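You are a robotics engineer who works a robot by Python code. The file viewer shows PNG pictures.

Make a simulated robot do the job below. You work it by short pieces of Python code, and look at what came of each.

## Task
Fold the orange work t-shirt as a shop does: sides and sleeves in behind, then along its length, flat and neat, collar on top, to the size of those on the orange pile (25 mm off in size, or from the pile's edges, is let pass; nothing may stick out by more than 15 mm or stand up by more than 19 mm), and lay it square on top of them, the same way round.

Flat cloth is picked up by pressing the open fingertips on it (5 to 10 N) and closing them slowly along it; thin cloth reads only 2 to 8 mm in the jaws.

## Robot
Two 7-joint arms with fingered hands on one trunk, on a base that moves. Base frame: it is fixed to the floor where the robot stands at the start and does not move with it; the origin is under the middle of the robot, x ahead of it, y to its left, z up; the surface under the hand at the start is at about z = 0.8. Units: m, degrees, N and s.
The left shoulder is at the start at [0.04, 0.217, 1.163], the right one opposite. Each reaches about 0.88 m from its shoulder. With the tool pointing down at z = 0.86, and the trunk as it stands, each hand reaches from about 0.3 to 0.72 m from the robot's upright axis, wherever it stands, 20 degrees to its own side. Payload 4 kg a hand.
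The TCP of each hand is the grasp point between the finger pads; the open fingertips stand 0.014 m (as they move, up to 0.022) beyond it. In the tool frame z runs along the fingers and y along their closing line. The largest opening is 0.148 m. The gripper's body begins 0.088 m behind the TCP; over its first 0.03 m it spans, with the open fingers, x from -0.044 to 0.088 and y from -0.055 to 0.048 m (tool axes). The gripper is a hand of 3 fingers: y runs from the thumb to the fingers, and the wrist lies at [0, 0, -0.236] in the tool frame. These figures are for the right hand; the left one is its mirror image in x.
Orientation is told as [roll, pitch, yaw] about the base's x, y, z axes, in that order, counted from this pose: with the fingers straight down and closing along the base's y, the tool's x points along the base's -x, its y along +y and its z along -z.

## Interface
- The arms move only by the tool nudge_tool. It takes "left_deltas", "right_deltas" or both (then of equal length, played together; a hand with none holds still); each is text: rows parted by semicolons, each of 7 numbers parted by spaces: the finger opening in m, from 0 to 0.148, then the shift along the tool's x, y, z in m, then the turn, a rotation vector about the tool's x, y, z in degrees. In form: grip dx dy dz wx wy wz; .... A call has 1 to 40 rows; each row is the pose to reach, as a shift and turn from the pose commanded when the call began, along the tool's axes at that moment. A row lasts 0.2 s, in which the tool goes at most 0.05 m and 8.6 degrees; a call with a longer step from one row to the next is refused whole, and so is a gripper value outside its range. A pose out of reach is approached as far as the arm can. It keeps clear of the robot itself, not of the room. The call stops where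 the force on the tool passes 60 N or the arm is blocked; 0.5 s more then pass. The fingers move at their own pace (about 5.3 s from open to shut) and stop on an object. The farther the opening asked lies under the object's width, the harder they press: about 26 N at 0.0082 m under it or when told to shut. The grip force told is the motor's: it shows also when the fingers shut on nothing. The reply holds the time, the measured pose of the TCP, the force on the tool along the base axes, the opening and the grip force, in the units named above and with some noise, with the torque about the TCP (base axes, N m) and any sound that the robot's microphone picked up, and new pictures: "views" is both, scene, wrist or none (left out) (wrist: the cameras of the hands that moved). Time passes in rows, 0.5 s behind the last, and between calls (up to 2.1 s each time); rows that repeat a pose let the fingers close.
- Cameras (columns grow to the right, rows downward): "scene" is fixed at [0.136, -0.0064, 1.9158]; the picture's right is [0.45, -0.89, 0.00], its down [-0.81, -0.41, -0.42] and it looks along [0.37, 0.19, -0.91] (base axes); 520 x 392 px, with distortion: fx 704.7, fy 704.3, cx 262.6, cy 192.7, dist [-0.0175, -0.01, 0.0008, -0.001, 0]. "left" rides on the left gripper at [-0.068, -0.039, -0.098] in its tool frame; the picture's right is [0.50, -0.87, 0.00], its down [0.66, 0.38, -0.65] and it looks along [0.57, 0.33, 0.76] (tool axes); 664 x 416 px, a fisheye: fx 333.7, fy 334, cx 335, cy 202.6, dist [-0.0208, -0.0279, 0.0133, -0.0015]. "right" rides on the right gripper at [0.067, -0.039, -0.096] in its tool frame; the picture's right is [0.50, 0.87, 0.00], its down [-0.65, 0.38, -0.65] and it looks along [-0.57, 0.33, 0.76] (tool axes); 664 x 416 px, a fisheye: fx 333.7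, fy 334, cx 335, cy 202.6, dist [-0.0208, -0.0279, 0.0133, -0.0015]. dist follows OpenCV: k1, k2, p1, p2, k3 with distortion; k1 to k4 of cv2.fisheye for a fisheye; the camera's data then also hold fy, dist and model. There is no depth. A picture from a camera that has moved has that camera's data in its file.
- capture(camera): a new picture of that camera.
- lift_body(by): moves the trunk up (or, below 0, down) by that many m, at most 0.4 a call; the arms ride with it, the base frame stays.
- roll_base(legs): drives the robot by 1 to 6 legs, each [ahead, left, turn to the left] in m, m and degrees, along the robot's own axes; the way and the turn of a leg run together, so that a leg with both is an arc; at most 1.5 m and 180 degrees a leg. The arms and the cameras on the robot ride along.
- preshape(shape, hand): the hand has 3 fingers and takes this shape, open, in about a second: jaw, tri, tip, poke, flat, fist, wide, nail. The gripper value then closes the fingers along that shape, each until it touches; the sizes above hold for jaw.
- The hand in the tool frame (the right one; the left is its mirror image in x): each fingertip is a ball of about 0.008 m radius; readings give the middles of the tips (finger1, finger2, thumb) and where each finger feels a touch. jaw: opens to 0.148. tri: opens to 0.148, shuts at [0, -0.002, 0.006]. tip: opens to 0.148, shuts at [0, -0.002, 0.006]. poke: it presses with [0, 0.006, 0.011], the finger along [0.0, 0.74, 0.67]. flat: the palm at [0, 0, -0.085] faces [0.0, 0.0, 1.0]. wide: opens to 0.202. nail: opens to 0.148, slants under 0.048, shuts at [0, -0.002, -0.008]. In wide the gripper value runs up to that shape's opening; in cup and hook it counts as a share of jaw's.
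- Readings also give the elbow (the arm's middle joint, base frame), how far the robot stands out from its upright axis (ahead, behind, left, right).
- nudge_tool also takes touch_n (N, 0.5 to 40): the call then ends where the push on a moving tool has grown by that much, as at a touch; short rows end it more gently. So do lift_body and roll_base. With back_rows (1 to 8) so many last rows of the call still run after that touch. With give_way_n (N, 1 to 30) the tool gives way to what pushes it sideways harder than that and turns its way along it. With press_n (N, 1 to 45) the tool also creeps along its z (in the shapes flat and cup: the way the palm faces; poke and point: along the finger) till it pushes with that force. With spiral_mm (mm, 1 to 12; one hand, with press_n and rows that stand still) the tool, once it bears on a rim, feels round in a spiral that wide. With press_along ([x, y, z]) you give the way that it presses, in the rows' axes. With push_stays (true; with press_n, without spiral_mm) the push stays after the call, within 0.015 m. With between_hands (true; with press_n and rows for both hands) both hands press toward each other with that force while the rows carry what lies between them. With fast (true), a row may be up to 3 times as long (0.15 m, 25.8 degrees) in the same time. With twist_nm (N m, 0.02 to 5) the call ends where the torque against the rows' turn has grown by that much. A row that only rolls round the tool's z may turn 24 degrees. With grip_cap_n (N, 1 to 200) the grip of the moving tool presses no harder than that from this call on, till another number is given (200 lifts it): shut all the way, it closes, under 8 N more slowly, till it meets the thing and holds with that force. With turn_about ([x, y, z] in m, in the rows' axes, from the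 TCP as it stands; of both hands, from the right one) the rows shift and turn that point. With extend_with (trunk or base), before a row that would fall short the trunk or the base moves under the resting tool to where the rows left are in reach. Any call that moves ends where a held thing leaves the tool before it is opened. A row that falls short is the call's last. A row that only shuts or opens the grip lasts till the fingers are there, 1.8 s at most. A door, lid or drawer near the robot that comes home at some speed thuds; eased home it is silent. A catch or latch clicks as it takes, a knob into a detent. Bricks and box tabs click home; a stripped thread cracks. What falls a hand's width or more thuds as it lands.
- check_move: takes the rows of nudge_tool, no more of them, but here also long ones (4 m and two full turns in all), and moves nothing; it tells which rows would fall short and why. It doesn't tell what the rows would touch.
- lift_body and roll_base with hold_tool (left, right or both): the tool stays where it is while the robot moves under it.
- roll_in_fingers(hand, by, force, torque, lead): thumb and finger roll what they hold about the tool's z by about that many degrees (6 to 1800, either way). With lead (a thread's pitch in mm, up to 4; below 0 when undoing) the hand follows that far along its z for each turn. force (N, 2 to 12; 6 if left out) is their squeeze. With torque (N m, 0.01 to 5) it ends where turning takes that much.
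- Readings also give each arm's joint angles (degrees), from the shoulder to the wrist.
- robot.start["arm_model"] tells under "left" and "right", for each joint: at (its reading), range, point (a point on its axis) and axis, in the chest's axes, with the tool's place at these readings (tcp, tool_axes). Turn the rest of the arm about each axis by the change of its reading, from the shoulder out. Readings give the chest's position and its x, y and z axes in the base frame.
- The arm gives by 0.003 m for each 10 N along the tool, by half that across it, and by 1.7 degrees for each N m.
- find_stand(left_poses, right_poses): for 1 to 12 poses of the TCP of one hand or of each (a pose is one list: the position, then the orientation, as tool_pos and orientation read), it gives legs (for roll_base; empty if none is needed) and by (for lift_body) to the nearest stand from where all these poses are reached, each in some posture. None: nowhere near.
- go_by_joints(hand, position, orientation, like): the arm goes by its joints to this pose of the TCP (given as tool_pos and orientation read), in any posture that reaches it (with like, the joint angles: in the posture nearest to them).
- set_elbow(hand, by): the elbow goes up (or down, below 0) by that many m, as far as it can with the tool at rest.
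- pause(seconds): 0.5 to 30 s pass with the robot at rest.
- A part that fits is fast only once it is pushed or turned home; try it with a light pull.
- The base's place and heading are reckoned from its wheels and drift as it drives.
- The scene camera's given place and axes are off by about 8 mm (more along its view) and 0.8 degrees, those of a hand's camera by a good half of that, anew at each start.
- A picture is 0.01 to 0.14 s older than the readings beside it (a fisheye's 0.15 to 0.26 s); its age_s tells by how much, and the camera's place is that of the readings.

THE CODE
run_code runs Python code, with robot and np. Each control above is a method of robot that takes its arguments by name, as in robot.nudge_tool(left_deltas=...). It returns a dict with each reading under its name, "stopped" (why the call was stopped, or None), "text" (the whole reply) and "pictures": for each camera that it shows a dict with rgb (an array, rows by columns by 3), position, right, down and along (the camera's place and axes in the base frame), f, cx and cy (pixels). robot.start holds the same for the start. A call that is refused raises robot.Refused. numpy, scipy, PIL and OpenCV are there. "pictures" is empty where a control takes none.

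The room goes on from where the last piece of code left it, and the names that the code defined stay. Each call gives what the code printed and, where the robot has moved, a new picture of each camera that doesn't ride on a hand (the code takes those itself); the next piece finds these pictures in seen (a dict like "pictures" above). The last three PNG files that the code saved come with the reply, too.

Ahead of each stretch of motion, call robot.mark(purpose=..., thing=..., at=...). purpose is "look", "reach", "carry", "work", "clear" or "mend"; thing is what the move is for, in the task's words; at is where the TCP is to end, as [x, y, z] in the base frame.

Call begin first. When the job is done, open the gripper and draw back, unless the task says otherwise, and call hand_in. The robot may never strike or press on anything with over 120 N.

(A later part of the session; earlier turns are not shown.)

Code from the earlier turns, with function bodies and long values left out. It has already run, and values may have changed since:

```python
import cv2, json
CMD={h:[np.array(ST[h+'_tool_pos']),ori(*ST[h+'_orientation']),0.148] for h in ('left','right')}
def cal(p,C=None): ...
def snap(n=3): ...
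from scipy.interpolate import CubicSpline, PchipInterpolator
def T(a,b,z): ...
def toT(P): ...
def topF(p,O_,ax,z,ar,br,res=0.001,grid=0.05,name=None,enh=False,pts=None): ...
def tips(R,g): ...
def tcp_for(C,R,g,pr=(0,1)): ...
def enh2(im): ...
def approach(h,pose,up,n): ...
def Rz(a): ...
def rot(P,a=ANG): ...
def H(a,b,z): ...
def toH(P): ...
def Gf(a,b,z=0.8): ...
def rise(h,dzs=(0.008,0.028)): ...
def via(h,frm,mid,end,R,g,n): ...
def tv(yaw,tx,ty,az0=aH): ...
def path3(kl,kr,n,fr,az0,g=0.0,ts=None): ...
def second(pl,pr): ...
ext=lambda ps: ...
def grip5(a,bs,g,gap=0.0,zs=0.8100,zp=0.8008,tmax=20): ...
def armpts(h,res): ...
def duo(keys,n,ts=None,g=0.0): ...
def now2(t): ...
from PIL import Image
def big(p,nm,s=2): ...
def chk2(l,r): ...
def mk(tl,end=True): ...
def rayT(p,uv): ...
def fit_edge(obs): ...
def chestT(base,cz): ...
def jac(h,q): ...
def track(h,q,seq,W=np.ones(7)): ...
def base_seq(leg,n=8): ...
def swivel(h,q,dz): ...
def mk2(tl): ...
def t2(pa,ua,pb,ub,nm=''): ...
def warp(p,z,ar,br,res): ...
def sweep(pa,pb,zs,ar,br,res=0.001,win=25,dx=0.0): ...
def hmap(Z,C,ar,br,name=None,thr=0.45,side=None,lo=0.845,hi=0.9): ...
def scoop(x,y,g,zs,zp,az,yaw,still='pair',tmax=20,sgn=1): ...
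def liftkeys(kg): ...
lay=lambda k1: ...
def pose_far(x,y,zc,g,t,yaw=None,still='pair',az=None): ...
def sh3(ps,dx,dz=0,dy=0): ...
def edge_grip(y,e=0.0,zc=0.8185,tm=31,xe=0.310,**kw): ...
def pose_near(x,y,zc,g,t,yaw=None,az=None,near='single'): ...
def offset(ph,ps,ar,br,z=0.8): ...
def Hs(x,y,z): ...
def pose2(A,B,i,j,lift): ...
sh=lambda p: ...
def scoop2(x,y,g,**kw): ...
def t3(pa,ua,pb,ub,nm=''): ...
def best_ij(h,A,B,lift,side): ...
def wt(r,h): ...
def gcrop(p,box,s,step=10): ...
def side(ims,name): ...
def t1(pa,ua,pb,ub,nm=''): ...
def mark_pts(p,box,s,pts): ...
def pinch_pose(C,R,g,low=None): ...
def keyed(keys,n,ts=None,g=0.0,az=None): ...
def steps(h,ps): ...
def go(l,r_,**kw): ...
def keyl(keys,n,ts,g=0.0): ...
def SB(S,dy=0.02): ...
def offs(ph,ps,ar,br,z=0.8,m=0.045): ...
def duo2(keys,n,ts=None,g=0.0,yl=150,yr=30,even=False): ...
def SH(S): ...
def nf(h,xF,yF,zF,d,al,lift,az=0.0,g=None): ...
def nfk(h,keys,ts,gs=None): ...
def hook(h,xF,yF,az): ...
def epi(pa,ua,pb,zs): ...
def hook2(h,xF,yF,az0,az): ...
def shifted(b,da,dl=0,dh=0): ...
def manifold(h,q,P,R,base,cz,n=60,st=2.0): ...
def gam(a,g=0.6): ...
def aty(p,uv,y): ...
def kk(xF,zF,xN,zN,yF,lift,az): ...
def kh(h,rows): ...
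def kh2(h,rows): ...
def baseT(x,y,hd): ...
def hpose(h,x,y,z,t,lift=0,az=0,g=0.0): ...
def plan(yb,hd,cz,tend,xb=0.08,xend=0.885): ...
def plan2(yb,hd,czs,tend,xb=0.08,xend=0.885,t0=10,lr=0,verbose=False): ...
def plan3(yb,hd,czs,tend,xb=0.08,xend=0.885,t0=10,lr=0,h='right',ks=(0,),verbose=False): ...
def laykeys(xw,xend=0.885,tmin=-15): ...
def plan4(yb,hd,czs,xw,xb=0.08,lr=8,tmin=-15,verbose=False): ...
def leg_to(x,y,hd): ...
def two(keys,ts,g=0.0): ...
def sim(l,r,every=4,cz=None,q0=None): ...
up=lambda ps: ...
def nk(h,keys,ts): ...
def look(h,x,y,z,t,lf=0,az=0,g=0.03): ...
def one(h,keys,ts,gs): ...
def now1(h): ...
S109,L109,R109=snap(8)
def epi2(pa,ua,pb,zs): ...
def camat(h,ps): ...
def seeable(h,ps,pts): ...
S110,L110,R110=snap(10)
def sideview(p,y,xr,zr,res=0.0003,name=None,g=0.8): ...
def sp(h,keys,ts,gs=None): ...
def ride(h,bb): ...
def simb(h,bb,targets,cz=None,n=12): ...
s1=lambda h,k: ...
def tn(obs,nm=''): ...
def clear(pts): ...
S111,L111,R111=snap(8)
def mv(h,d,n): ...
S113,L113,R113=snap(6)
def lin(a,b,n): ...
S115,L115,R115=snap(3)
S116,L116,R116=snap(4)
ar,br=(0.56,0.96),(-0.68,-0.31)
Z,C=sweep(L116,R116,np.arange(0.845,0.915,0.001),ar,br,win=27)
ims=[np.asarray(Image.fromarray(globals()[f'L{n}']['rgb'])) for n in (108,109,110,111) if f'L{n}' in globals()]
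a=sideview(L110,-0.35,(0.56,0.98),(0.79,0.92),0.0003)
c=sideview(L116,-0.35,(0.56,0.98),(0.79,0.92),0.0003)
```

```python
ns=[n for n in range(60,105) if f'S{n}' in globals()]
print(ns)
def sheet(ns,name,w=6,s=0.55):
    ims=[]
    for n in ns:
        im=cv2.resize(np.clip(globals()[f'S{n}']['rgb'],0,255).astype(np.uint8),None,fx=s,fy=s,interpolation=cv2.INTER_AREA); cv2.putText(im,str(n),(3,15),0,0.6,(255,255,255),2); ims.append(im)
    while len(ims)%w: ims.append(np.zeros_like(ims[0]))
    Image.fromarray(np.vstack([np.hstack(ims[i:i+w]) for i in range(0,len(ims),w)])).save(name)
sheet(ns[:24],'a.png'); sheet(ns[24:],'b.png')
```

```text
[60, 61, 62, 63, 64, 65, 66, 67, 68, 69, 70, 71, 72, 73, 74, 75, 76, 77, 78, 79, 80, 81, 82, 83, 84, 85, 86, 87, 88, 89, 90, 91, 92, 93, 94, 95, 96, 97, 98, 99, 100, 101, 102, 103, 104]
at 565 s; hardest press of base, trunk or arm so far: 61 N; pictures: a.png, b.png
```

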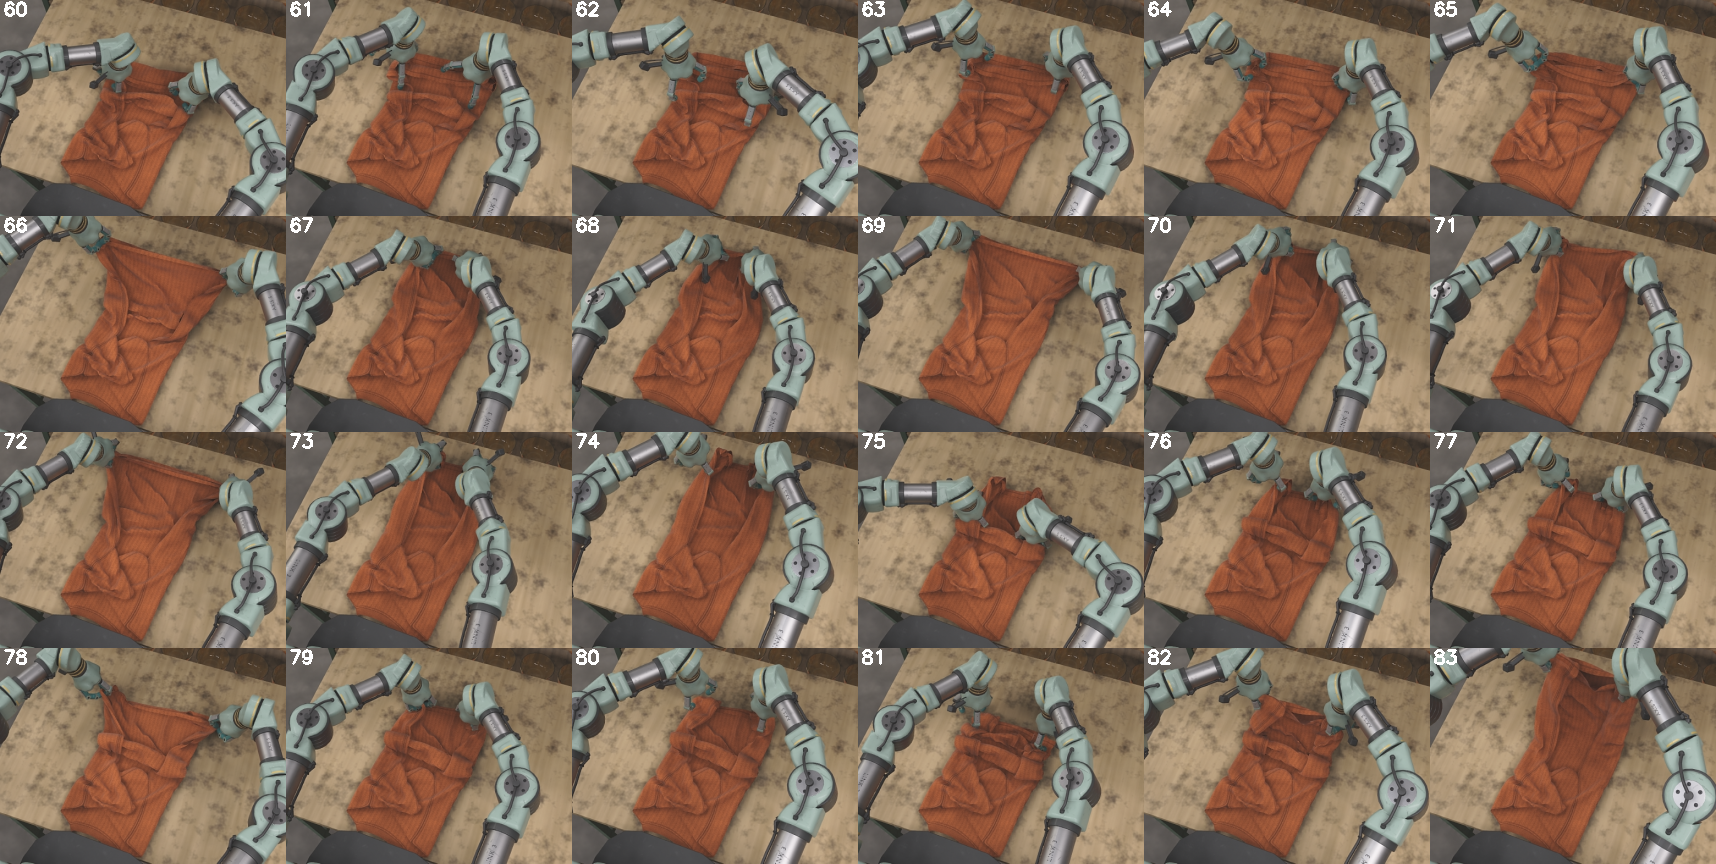

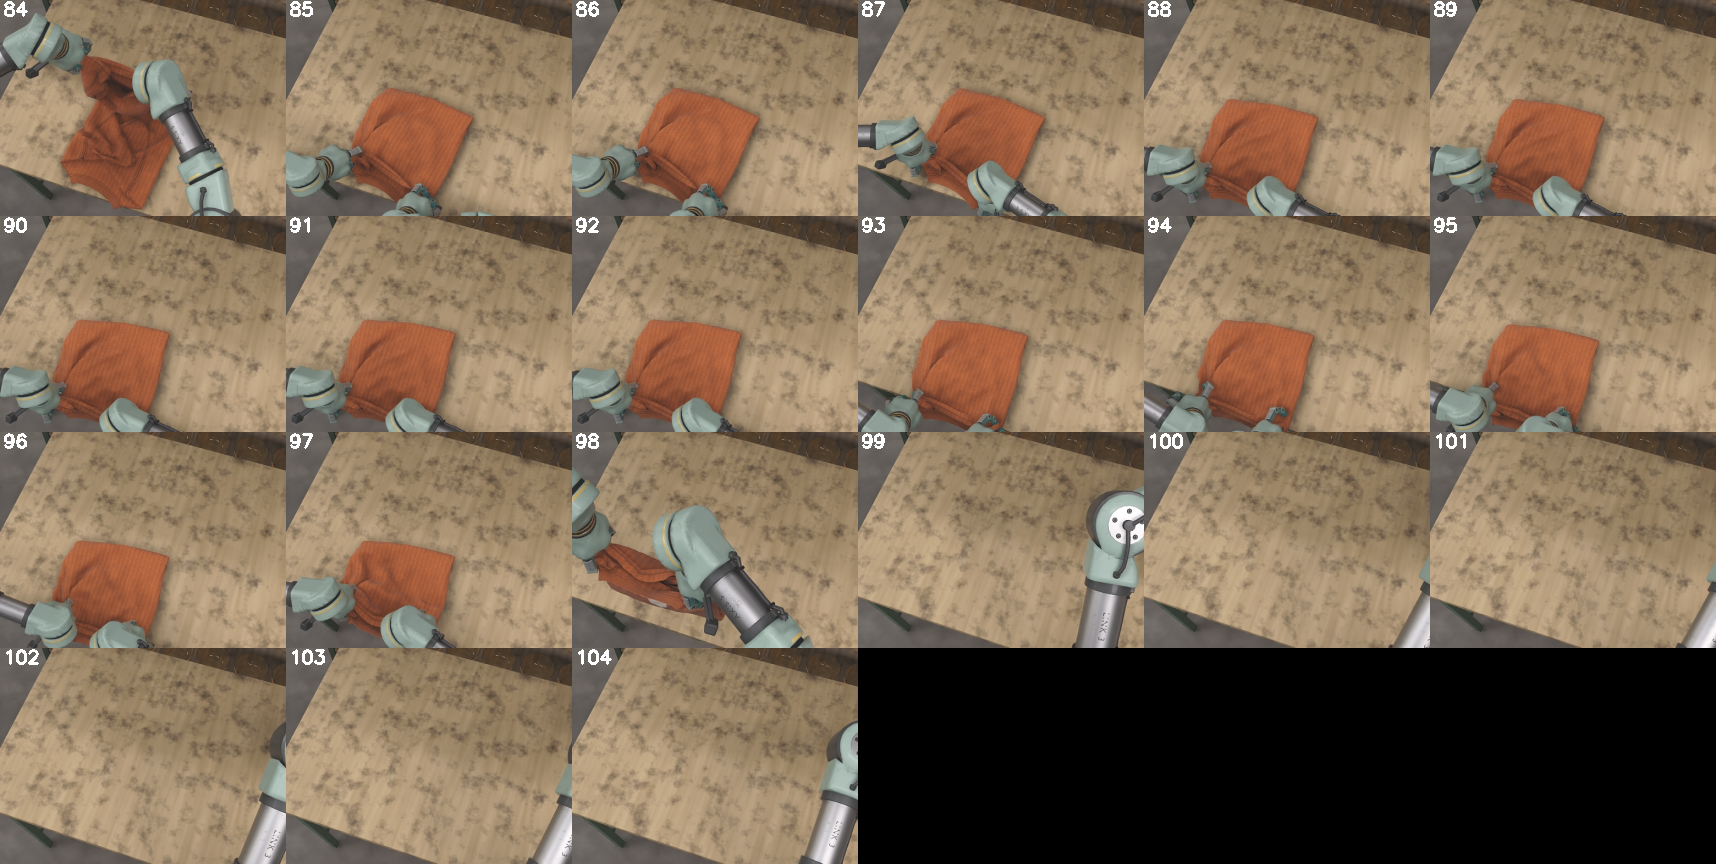

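```python
ims=[gcrop(globals()[f'S{n}'],(60,100,380,392),3) for n in (79,89)]
side(ims,'a.png')
ims=[np.asarray(Image.fromarray(globals()[f'{s}{n}']['rgb'])) for s,n in (('L',101),('L',103),('L',105),('L',106))]
Image.fromarray(np.vstack([np.hstack(ims[:2]),np.hstack(ims[2:4])])).save('b.png')
```

```text
at 565 s; hardest press of base, trunk or arm so far: 61 N; pictures: a.png, b.png
```

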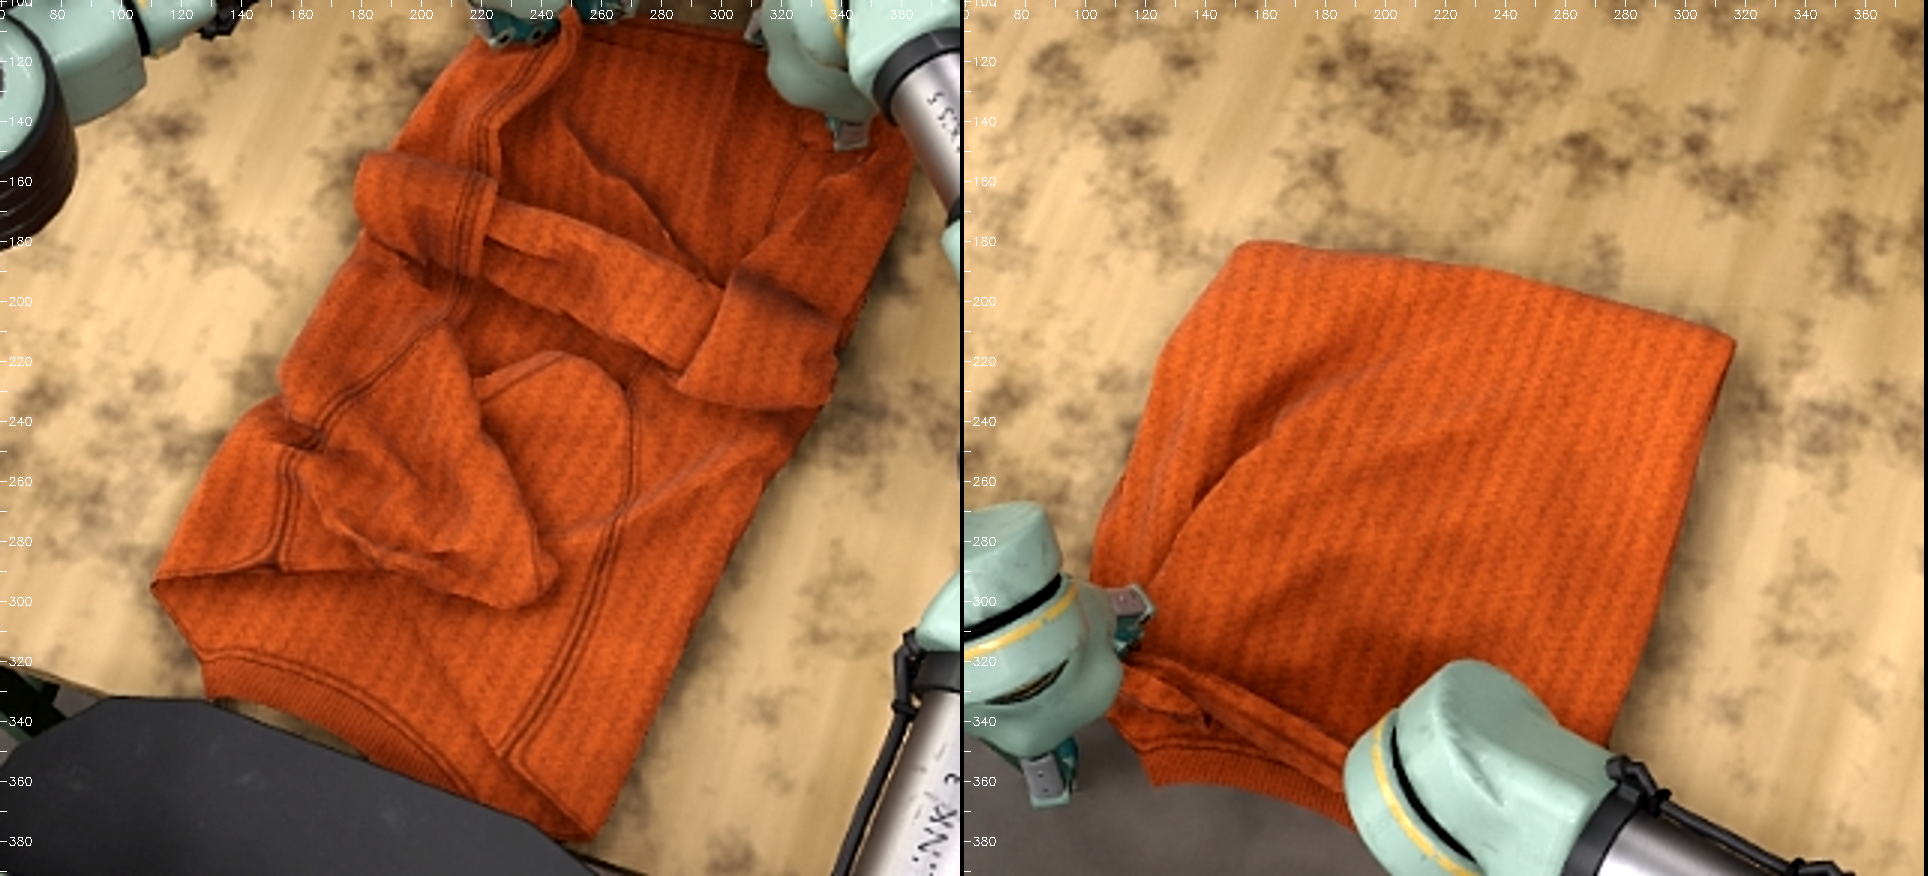

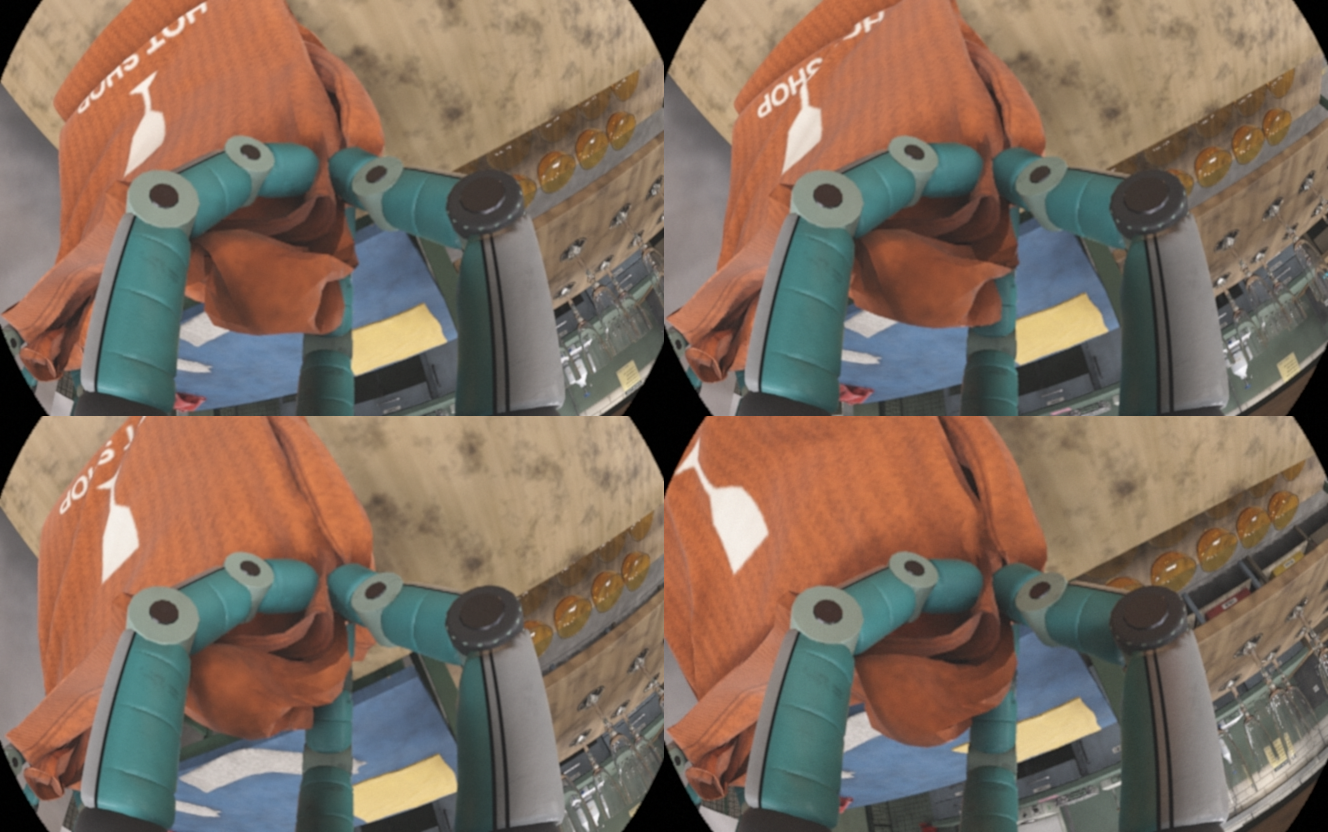

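```python
k0=[0.655,-0.335,1.01,0.105,0,-20,0]
for az,lf,x in ((25,-50,0.78),(20,-50,0.78),(15,-50,0.77),(30,-50,0.86),(35,-55,0.87),(40,-55,0.88),(45,-55,0.88)):
    ks=[k0,[0.72,-0.30,0.95,0.08,0,-38,az*.6],[x-0.01,-0.295,0.87,0.05,0,lf,az],[x,-0.36,0.866,0.05,0,lf,az]]
    l=sp('left',ks,[0,7,14,22]); print(az,lf,x,end=' '); sim(l,None)
```

```text
25 -50 0.78 left j4min 56.0 err 0.0 margin 33.0 j 7 clear 0.605 end [  70.   14.  -71.   56. -105.   51.  138.]
20 -50 0.78 left j4min 49.0 err 0.0 margin 35.0 j 2 clear 0.605 end [ 71.  12. -70.  49. -98.  55. 124.]
15 -50 0.77 left j4min 47.0 err 0.0 margin 35.0 j 2 clear 0.605 end [ 71.  12. -70.  47. -94.  60. 115.]
30 -50 0.86 left j4min -68.0 err 0.1808 margin -70.0 j 4 clear 0.543 end [ 77.  -5. -79.   6. -73.  55. 102.]
35 -55 0.87 left j4min -12.0 err 0.073 margin -14.0 j 4 clear 0.604 end [ 78. -13. -59. -12. -78.  52.  88.]
40 -55 0.88 left j4min -81.0 err 0.5442 margin -221.0 j 2 clear 0.604 end [ 256. -180.  267.  -18.  -38.  -34.  -43.]
45 -55 0.88 left j4min 21.0 err 0.0 margin 7.0 j 7 clear 0.598 end [  73.   -2.  -63.   21. -105.   38.  138.]
at 565 s; hardest press of base, trunk or arm so far: 61 N; pictures: none, as the robot has not moved
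```

```python
k1=[0.73,-0.315,0.955,0.085,0,-34,10]; k2=[0.765,-0.285,0.875,0.058,0,-50,16]
l=sp('left',[k0,k1,k2],[0,7,14])
robot.mark(purpose="reach",thing="orange t-shirt, left edge",at=[float(v) for v in l[-1][0]])
res=go(l[:7],None,quiet=True); S117,L117,R117=snap(4)
res=go(l[7:],None); S118,L118,R118=snap(4)
big(L117,'a'); big(L118,'b')
```

```text
t 568.7 stopped None
left [0.7929, -0.151, 0.8661] [50.0, -0.1, -155.4] F [-1.4, 0.3, -0.5] gap 0.0493 gf 0.1 q [70.4, 24.5, -69.2, 59.9, -94.1, 60.9, 116.9]
   tips [[-0.0281, 0.0157, 0.0059], [0.0274, 0.0164, 0.0058], [-0.0004, -0.0328, 0.0057]] elbow [0.458, 0.13, 1.026]
right [0.7365, -0.5333, 1.0081] [3.3, 0.7, 8.6] F [0.4, 1.2, -0.9] gap 0.1014 gf 0.0 q [108.6, 31.9, -110.4, 49.5, -105.2, 113.1, 61.2]
   tips [[0.0514, 0.0294, 0.0063], [-0.0521, 0.0299, 0.0061], [-0.0004, -0.0606, 0.006]] elbow [0.461, -0.598, 1.226]
base [0.1038, -0.2199, 1.6] chest [0.1061, -0.2227, 1.131]
   left joints allow a turn about the tool's z of [280.0, -50.0]
   hardest press of base, trunk or arm so far 61 N
   stops so far 1
at 569 s; hardest press of base, trunk or arm so far: 61 N; pictures: scene, a.png, b.png
```

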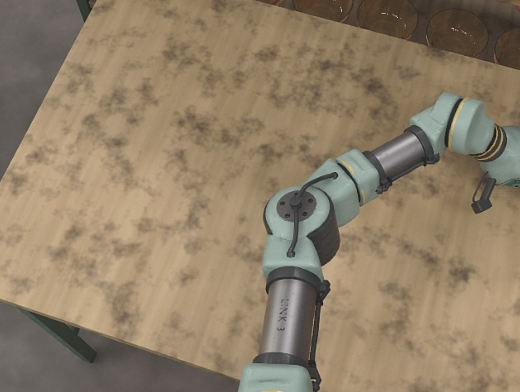

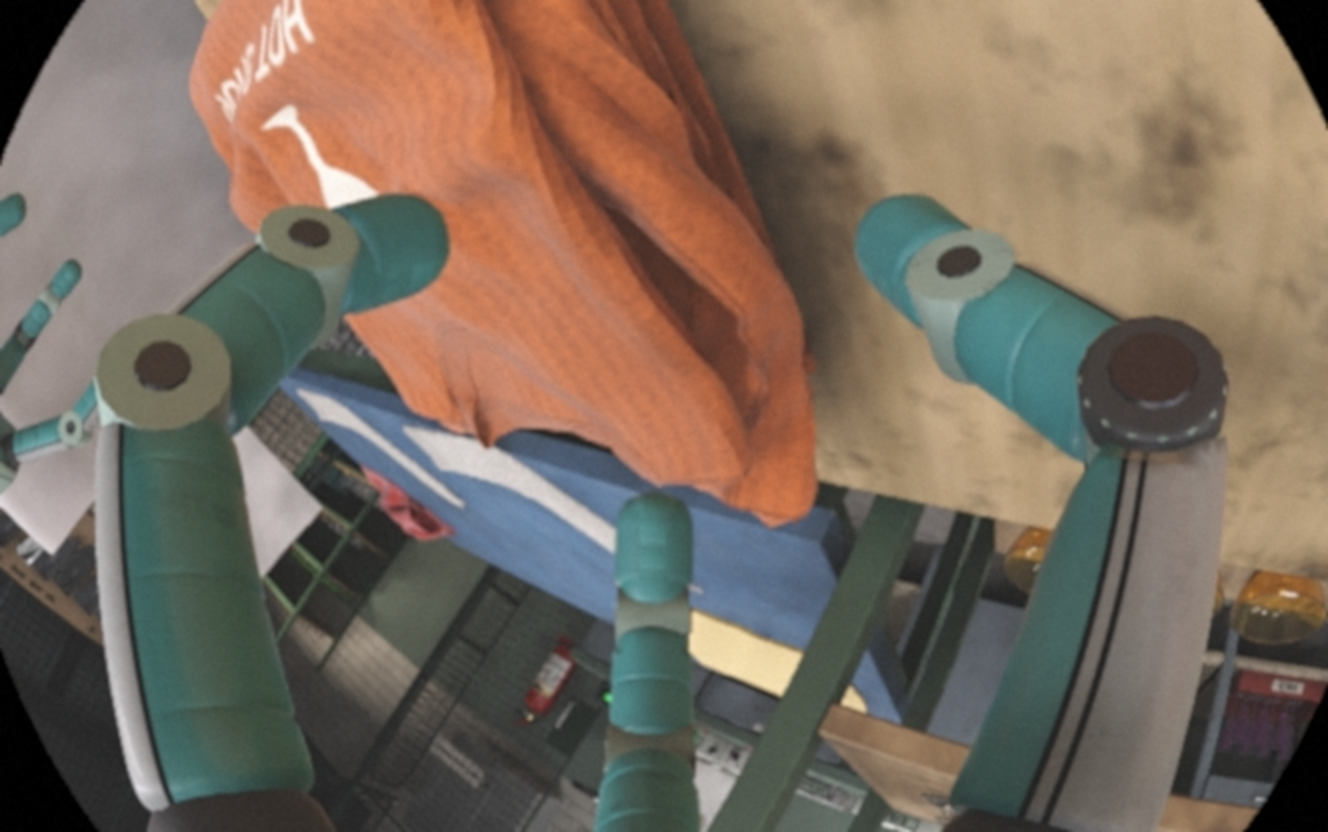

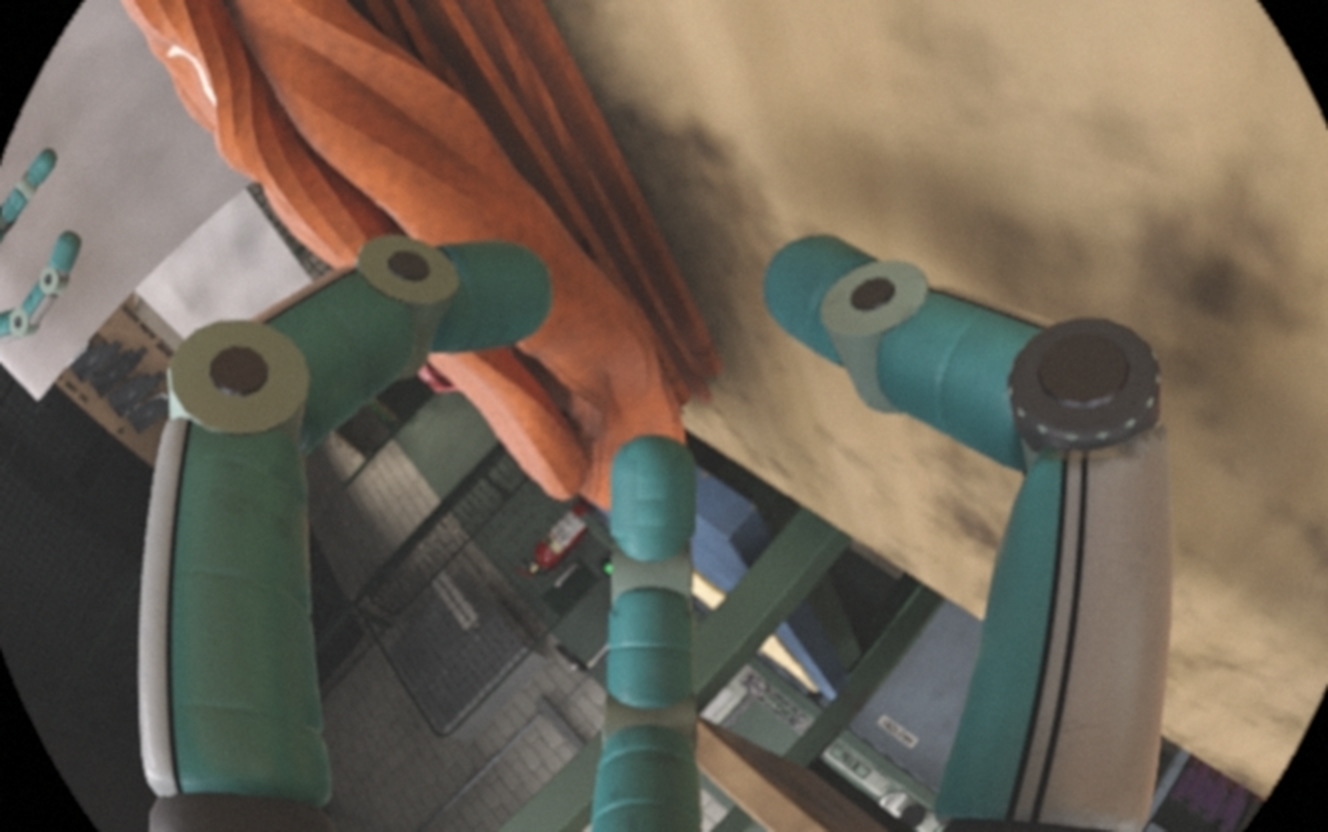

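```python
a=sideview(L118,-0.335,(0.62,0.98),(0.79,0.92),0.0003)
b=sideview(L117,-0.335,(0.62,0.98),(0.79,0.92),0.0003)
Image.fromarray(np.vstack([a,b])).save('a.png')
print(toT(cal(L117)['position']),toT(cal(L118)['position']))
tn([(L116,(848,376)),(L117,(745,320))],'notch')
tn([(L116,(880,549)),(L117,(770,527))],'far tip')
tn([(L116,(910,530)),(L117,(815,500))],'far corner')
tn([(L116,(860,500)),(L117,(745,478)),(L118,(578,492))],'shoulder corner')
tn([(L116,(698,135)),(L117,(690,125)),(L118,(462,95))],'lower kink')
tn([(L116,(860,462)),(L117,(748,425)),(L118,(580,420))],'slot end')
tn([(L117,(812,362)),(L118,(722,370))],'pile far-left bottom')
side([topF(L117,(0,0),8.7,0.862,(0.62,0.98),(-0.45,-0.29),0.0004,0.02,enh=True),topF(L116,(0,0),8.7,0.862,(0.62,0.98),(-0.45,-0.29),0.0004,0.02,enh=True),topF(R118,(0,0),8.7,0.882,(0.62,0.98),(-0.45,-0.29),0.0004,0.02,enh=True)],'b.png')
```

```text
[ 0.65058536 -0.22003043  0.99801184] [ 0.67599399 -0.19578072  0.89246142]
notch [ 0.799 -0.339  0.862] 0.8
far tip [ 0.929 -0.359  0.878] 0.2
far corner [ 0.953 -0.352  0.848] 2.6
shoulder corner [ 0.872 -0.353  0.882] 2.3
lower kink [ 0.71  -0.348  0.841] 33.5
slot end [ 0.854 -0.354  0.866] 8.2
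pile far-left bottom [ 0.893 -0.359  0.801] 1.3
at 569 s; hardest press of base, trunk or arm so far: 61 N; pictures: a.png, b.png
```

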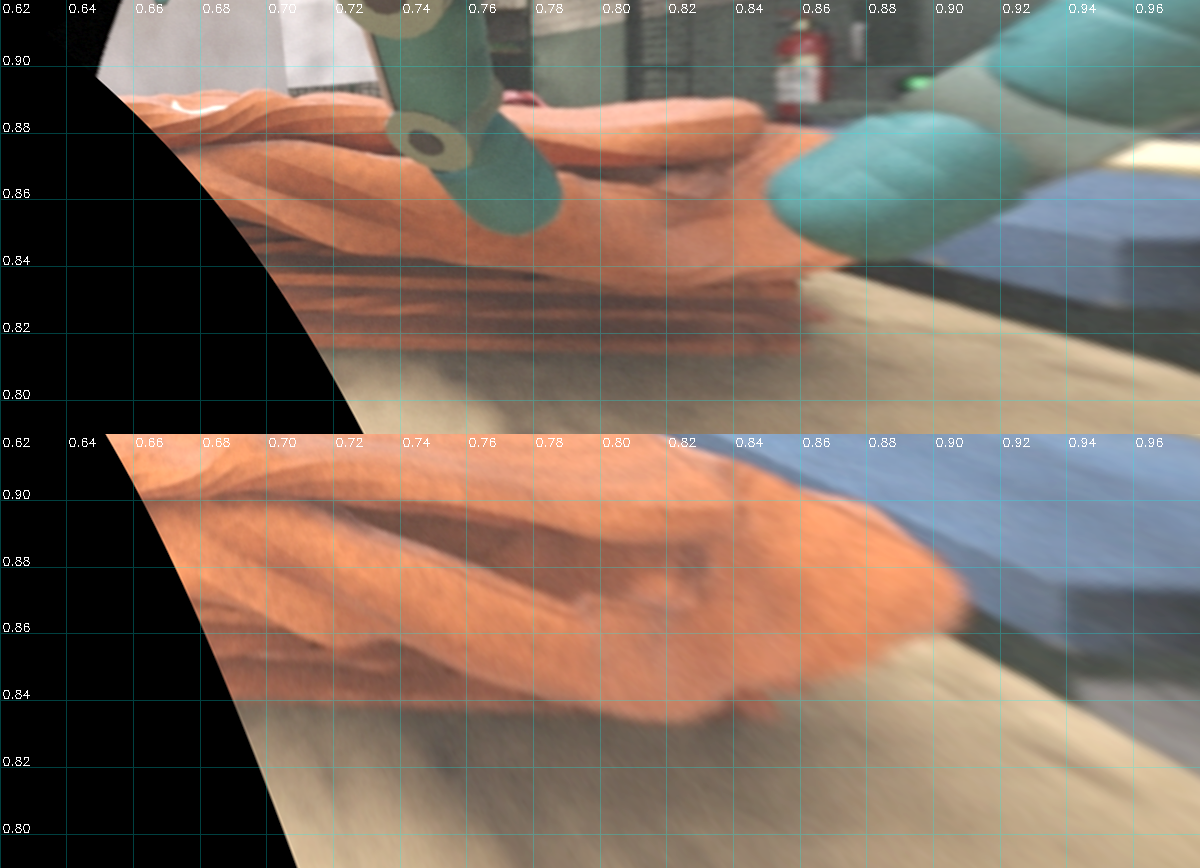

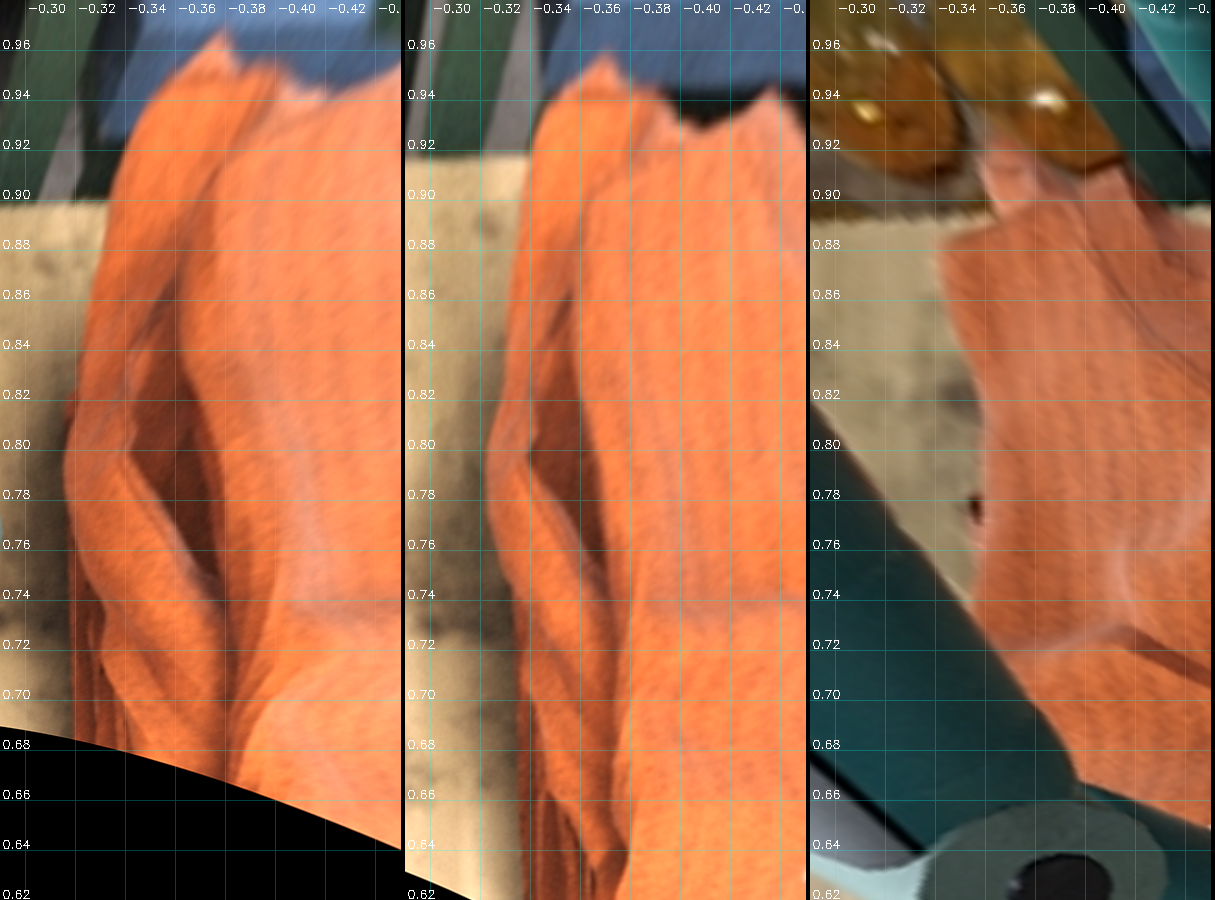

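```python
def tp3(ps): return np.array([toT(ps[0]+t) for t in tips(ps[1],ps[2])])
def th(h,k,i=2):
    "pose with fingertip i (2: thumb) at T(k[:3]); k[3:]=d,alpha,lift,az"
    P,R,g=s1(h,[0,0,0]+list(k[3:])); return (T(*k[:3])-tips(R,g)[i],R,g)
def ths(h,keys,ts,i=2): return [th(h,k,i) for k in PchipInterpolator(ts,np.array(keys,float))(np.arange(1,ts[-1]+1))]
cur=list(tp3(CMD['left'])[2])+k2[3:]; print(np.round(cur,3))
for lf,az,d in ((-42,20,0.11),(-45,18,0.10),(-50,16,0.09)):
    ks=[cur,[0.795,-0.285,0.842,d,0,lf,az],[0.80,-0.322,0.838,d,0,lf,az],[0.80,-0.347,0.858,d,0,lf,az],[0.80,-0.385,0.868,d,0,lf,az]]
    l=ths('left',ks,[0,8,12,17,23]); sim(l,None)
    for j in (7,11,16,22): print(tp3(l[j]).round(3).tolist())
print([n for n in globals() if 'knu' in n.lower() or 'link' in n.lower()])
```

```text
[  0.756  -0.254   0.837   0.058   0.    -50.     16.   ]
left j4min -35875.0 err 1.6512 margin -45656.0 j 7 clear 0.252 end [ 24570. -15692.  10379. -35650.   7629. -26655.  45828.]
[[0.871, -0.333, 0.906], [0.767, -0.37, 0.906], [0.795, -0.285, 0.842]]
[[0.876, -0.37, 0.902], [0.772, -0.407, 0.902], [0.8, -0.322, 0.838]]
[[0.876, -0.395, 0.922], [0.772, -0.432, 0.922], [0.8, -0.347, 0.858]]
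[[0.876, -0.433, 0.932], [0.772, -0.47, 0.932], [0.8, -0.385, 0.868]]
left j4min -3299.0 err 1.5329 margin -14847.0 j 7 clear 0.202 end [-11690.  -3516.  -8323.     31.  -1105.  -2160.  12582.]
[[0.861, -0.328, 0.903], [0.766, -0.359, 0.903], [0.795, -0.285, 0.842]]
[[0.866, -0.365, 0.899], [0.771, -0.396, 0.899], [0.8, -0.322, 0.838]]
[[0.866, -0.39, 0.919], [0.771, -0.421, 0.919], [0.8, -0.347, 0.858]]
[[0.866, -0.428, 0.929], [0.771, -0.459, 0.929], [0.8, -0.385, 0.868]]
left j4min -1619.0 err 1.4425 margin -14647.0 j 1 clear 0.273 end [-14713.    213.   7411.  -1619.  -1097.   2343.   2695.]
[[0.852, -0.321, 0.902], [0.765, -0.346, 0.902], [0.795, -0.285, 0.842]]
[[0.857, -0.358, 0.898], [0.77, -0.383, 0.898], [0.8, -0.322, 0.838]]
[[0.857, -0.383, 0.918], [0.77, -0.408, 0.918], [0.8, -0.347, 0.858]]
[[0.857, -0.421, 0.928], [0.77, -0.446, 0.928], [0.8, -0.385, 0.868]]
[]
at 569 s; hardest press of base, trunk or arm so far: 61 N; pictures: none, as the robot has not moved
```

```python
for lf,az,al,d in ((-45,30,0,0.10),(-45,35,0,0.10),(-45,40,0,0.10),(-42,20,12,0.10),(-42,10,20,0.10),(-48,32,0,0.09)):
    ks=[cur,[0.795,-0.285,0.842,d,al,lf,az],[0.80,-0.322,0.838,d,al,lf,az],[0.80,-0.347,0.858,d,al,lf,az],[0.80,-0.385,0.868,d,al,lf,az]]
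    l=ths('left',ks,[0,8,12,17,23]); print(lf,az,al,end=' '); sim(l,None)
    for j in (11,22): print('   ',tp3(l[j]).round(3).tolist())
```

```text
-45 30 0 left j4min -12.0 err 0.0196 margin -14.0 j 4 clear 0.544 end [ 87. -20. -61. -12. -98.  61. 105.]
    [[0.874, -0.35, 0.899], [0.787, -0.4, 0.899], [0.8, -0.322, 0.838]]
    [[0.874, -0.413, 0.929], [0.787, -0.463, 0.929], [0.8, -0.385, 0.868]]
-45 35 0 left j4min 18.0 err 0.0 margin 14.0 j 2 clear 0.534 end [  82.   -9.  -72.   18. -104.   56.  135.]
    [[0.876, -0.344, 0.899], [0.794, -0.401, 0.899], [0.8, -0.322, 0.838]]
    [[0.876, -0.407, 0.929], [0.794, -0.464, 0.929], [0.8, -0.385, 0.868]]
-45 40 0 left j4min 27.0 err 0.0 margin 13.0 j 7 clear 0.527 end [  82.   -6.  -75.   27. -111.   54.  151.]
    [[0.878, -0.337, 0.899], [0.801, -0.401, 0.899], [0.8, -0.322, 0.838]]
    [[0.878, -0.4, 0.929], [0.801, -0.464, 0.929], [0.8, -0.385, 0.868]]
-42 20 12 left j4min 25.0 err 0.0 margin 16.0 j 2 clear 0.523 end [  82.   -7.  -76.   25. -105.   57.  122.]
    [[0.857, -0.37, 0.905], [0.765, -0.403, 0.884], [0.8, -0.322, 0.838]]
    [[0.857, -0.433, 0.935], [0.765, -0.466, 0.914], [0.8, -0.385, 0.868]]
-42 10 20 left j4min 38.0 err 0.0 margin 22.0 j 2 clear 0.531 end [  80.   -1.  -77.   38. -107.   54.  117.]
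    [[0.838, -0.381, 0.91], [0.745, -0.397, 0.875], [0.8, -0.322, 0.838]]
    [[0.838, -0.444, 0.94], [0.745, -0.46, 0.905], [0.8, -0.385, 0.868]]
-48 32 0 left j4min 30.0 err 0.0 margin 20.0 j 2 clear 0.55 end [  80.   -3.  -72.   30. -104.   54.  137.]
    [[0.866, -0.342, 0.896], [0.789, -0.39, 0.896], [0.8, -0.322, 0.838]]
    [[0.866, -0.405, 0.926], [0.789, -0.453, 0.926], [0.8, -0.385, 0.868]]
at 569 s; hardest press of base, trunk or arm so far: 61 N; pictures: none, as the robot has not moved
```

```python
o=[0.095,3,-46,33]
ks=[cur,[0.792,-0.288,0.842]+o,[0.80,-0.322,0.839]+o,[0.80,-0.346,0.858]+o,[0.80,-0.385,0.868]+o]
lt=ths('left',ks,[0,8,12,17,24]); sim(lt,None)
robot.mark(purpose="work",thing="orange t-shirt, left edge",at=[float(v) for v in lt[-1][0]])
res=go(lt[:17],None,grip_cap_n=8); S119,L119,R119=snap(3); big(L119,'a'); big(R119,'b')
```

```text
left j4min 30.0 err 0.0 margin 19.0 j 2 clear 0.535 end [  81.   -4.  -74.   30. -108.   54.  142.]
t 573.2 stopped None
left [0.8636, -0.2476, 0.902] [46.1, 2.9, -138.4] F [-0.7, 0.4, -1.0] gap 0.093 gf 0.1 q [79.3, 5.7, -75.4, 44.1, -111.1, 53.6, 147.4]
   tips [[-0.0469, 0.0266, 0.0059], [0.0469, 0.0274, 0.0059], [-0.0004, -0.0549, 0.0054]] elbow [0.495, 0.012, 1.071]
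right [0.7367, -0.5337, 1.0079] [3.4, 0.7, 8.6] F [0.3, 1.4, -0.8] gap 0.1014 gf 0.2 q [108.7, 31.9, -110.4, 49.6, -105.3, 113.1, 61.2]
   tips [[0.0514, 0.0294, 0.0063], [-0.0521, 0.0299, 0.0061], [-0.0004, -0.0606, 0.006]] elbow [0.461, -0.599, 1.226]
base [0.1038, -0.2199, 1.6] chest [0.1064, -0.2233, 1.131]
   left joints allow a turn about the tool's z of [320.0, -30.0]
   hardest press of base, trunk or arm so far 61 N
   stops so far 1
at 573 s; hardest press of base, trunk or arm so far: 61 N; pictures: scene, a.png, b.png
```

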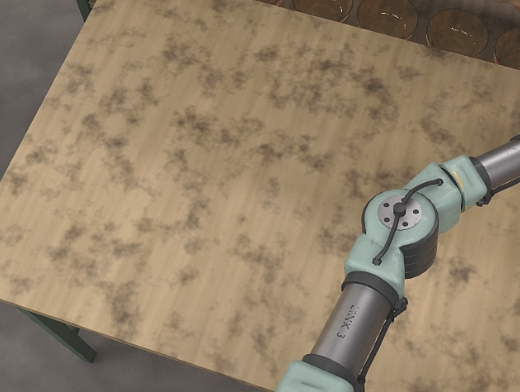

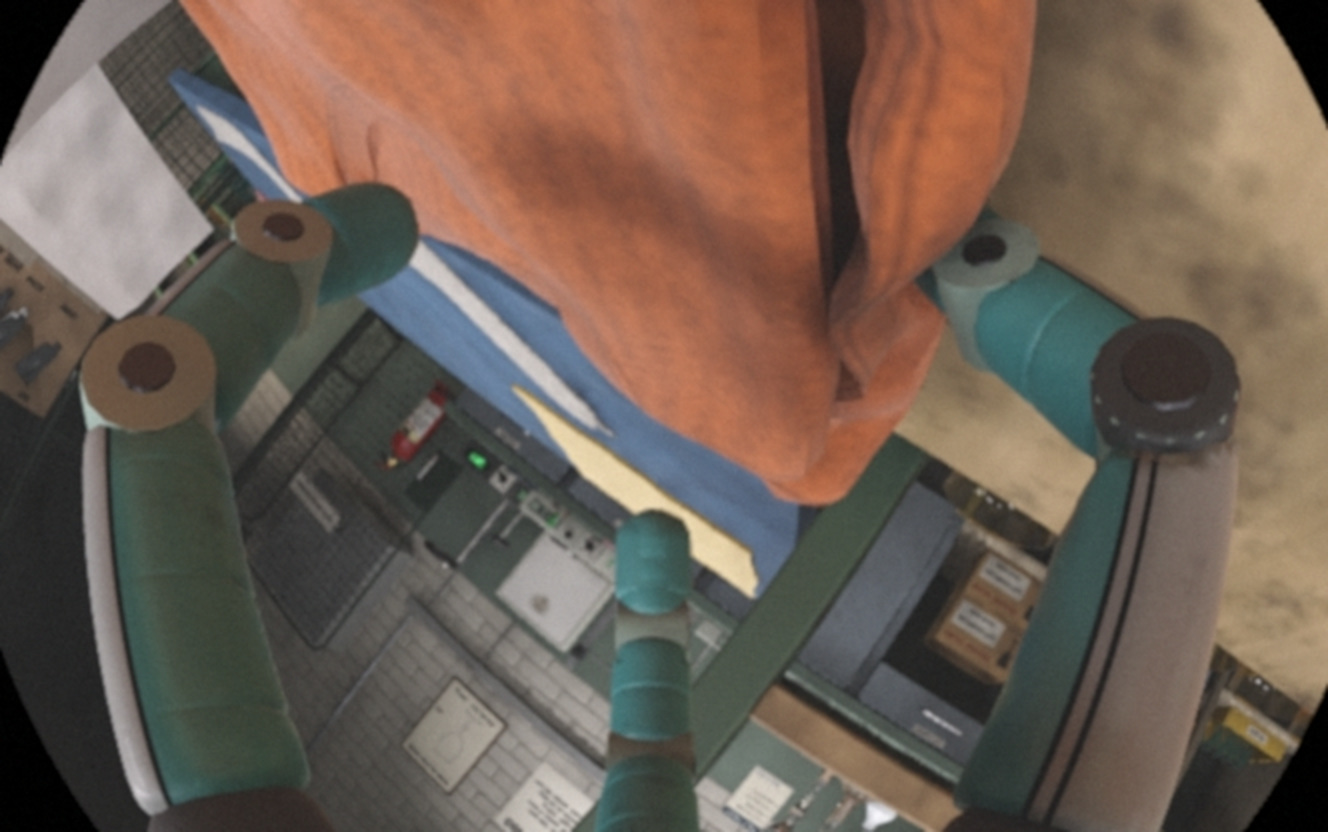

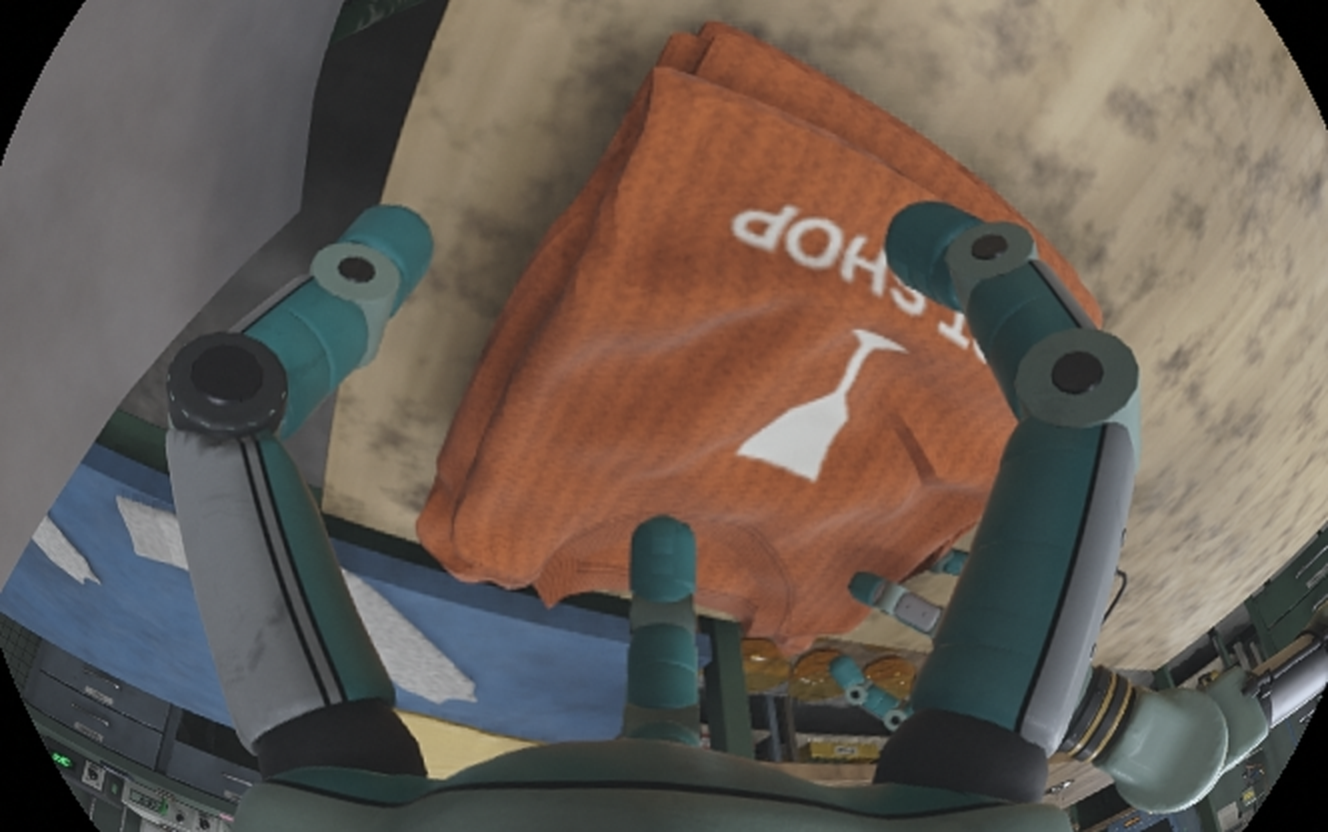

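```python
res=go(lt[17:],None); S120,L120,R120=snap(3); big(L120,'a'); big(R120,'b')
```

```text
t 575.2 stopped None
left [0.8702, -0.2862, 0.9125] [46.1, 2.9, -138.5] F [-1.2, 1.0, -0.4] gap 0.0927 gf 0.1 q [81.2, -2.0, -74.6, 33.6, -109.4, 53.9, 143.6]
   tips [[-0.0469, 0.0266, 0.0059], [0.0469, 0.0274, 0.0059], [0.0002, -0.0534, 0.0061]] elbow [0.496, -0.037, 1.084]
right [0.7366, -0.5336, 1.0079] [3.4, 0.7, 8.6] F [0.2, 1.5, -0.4] gap 0.1014 gf 0.1 q [108.7, 31.9, -110.4, 49.6, -105.3, 113.1, 61.3]
   tips [[0.0514, 0.0294, 0.0063], [-0.0521, 0.0299, 0.0061], [-0.0004, -0.0606, 0.006]] elbow [0.461, -0.598, 1.226]
base [0.1038, -0.2199, 1.6] chest [0.1063, -0.2235, 1.131]
   left joints allow a turn about the tool's z of [310.0, -30.0]
   hardest press of base, trunk or arm so far 61 N
   stops so far 1
at 575 s; hardest press of base, trunk or arm so far: 61 N; pictures: scene, a.png, b.png
```

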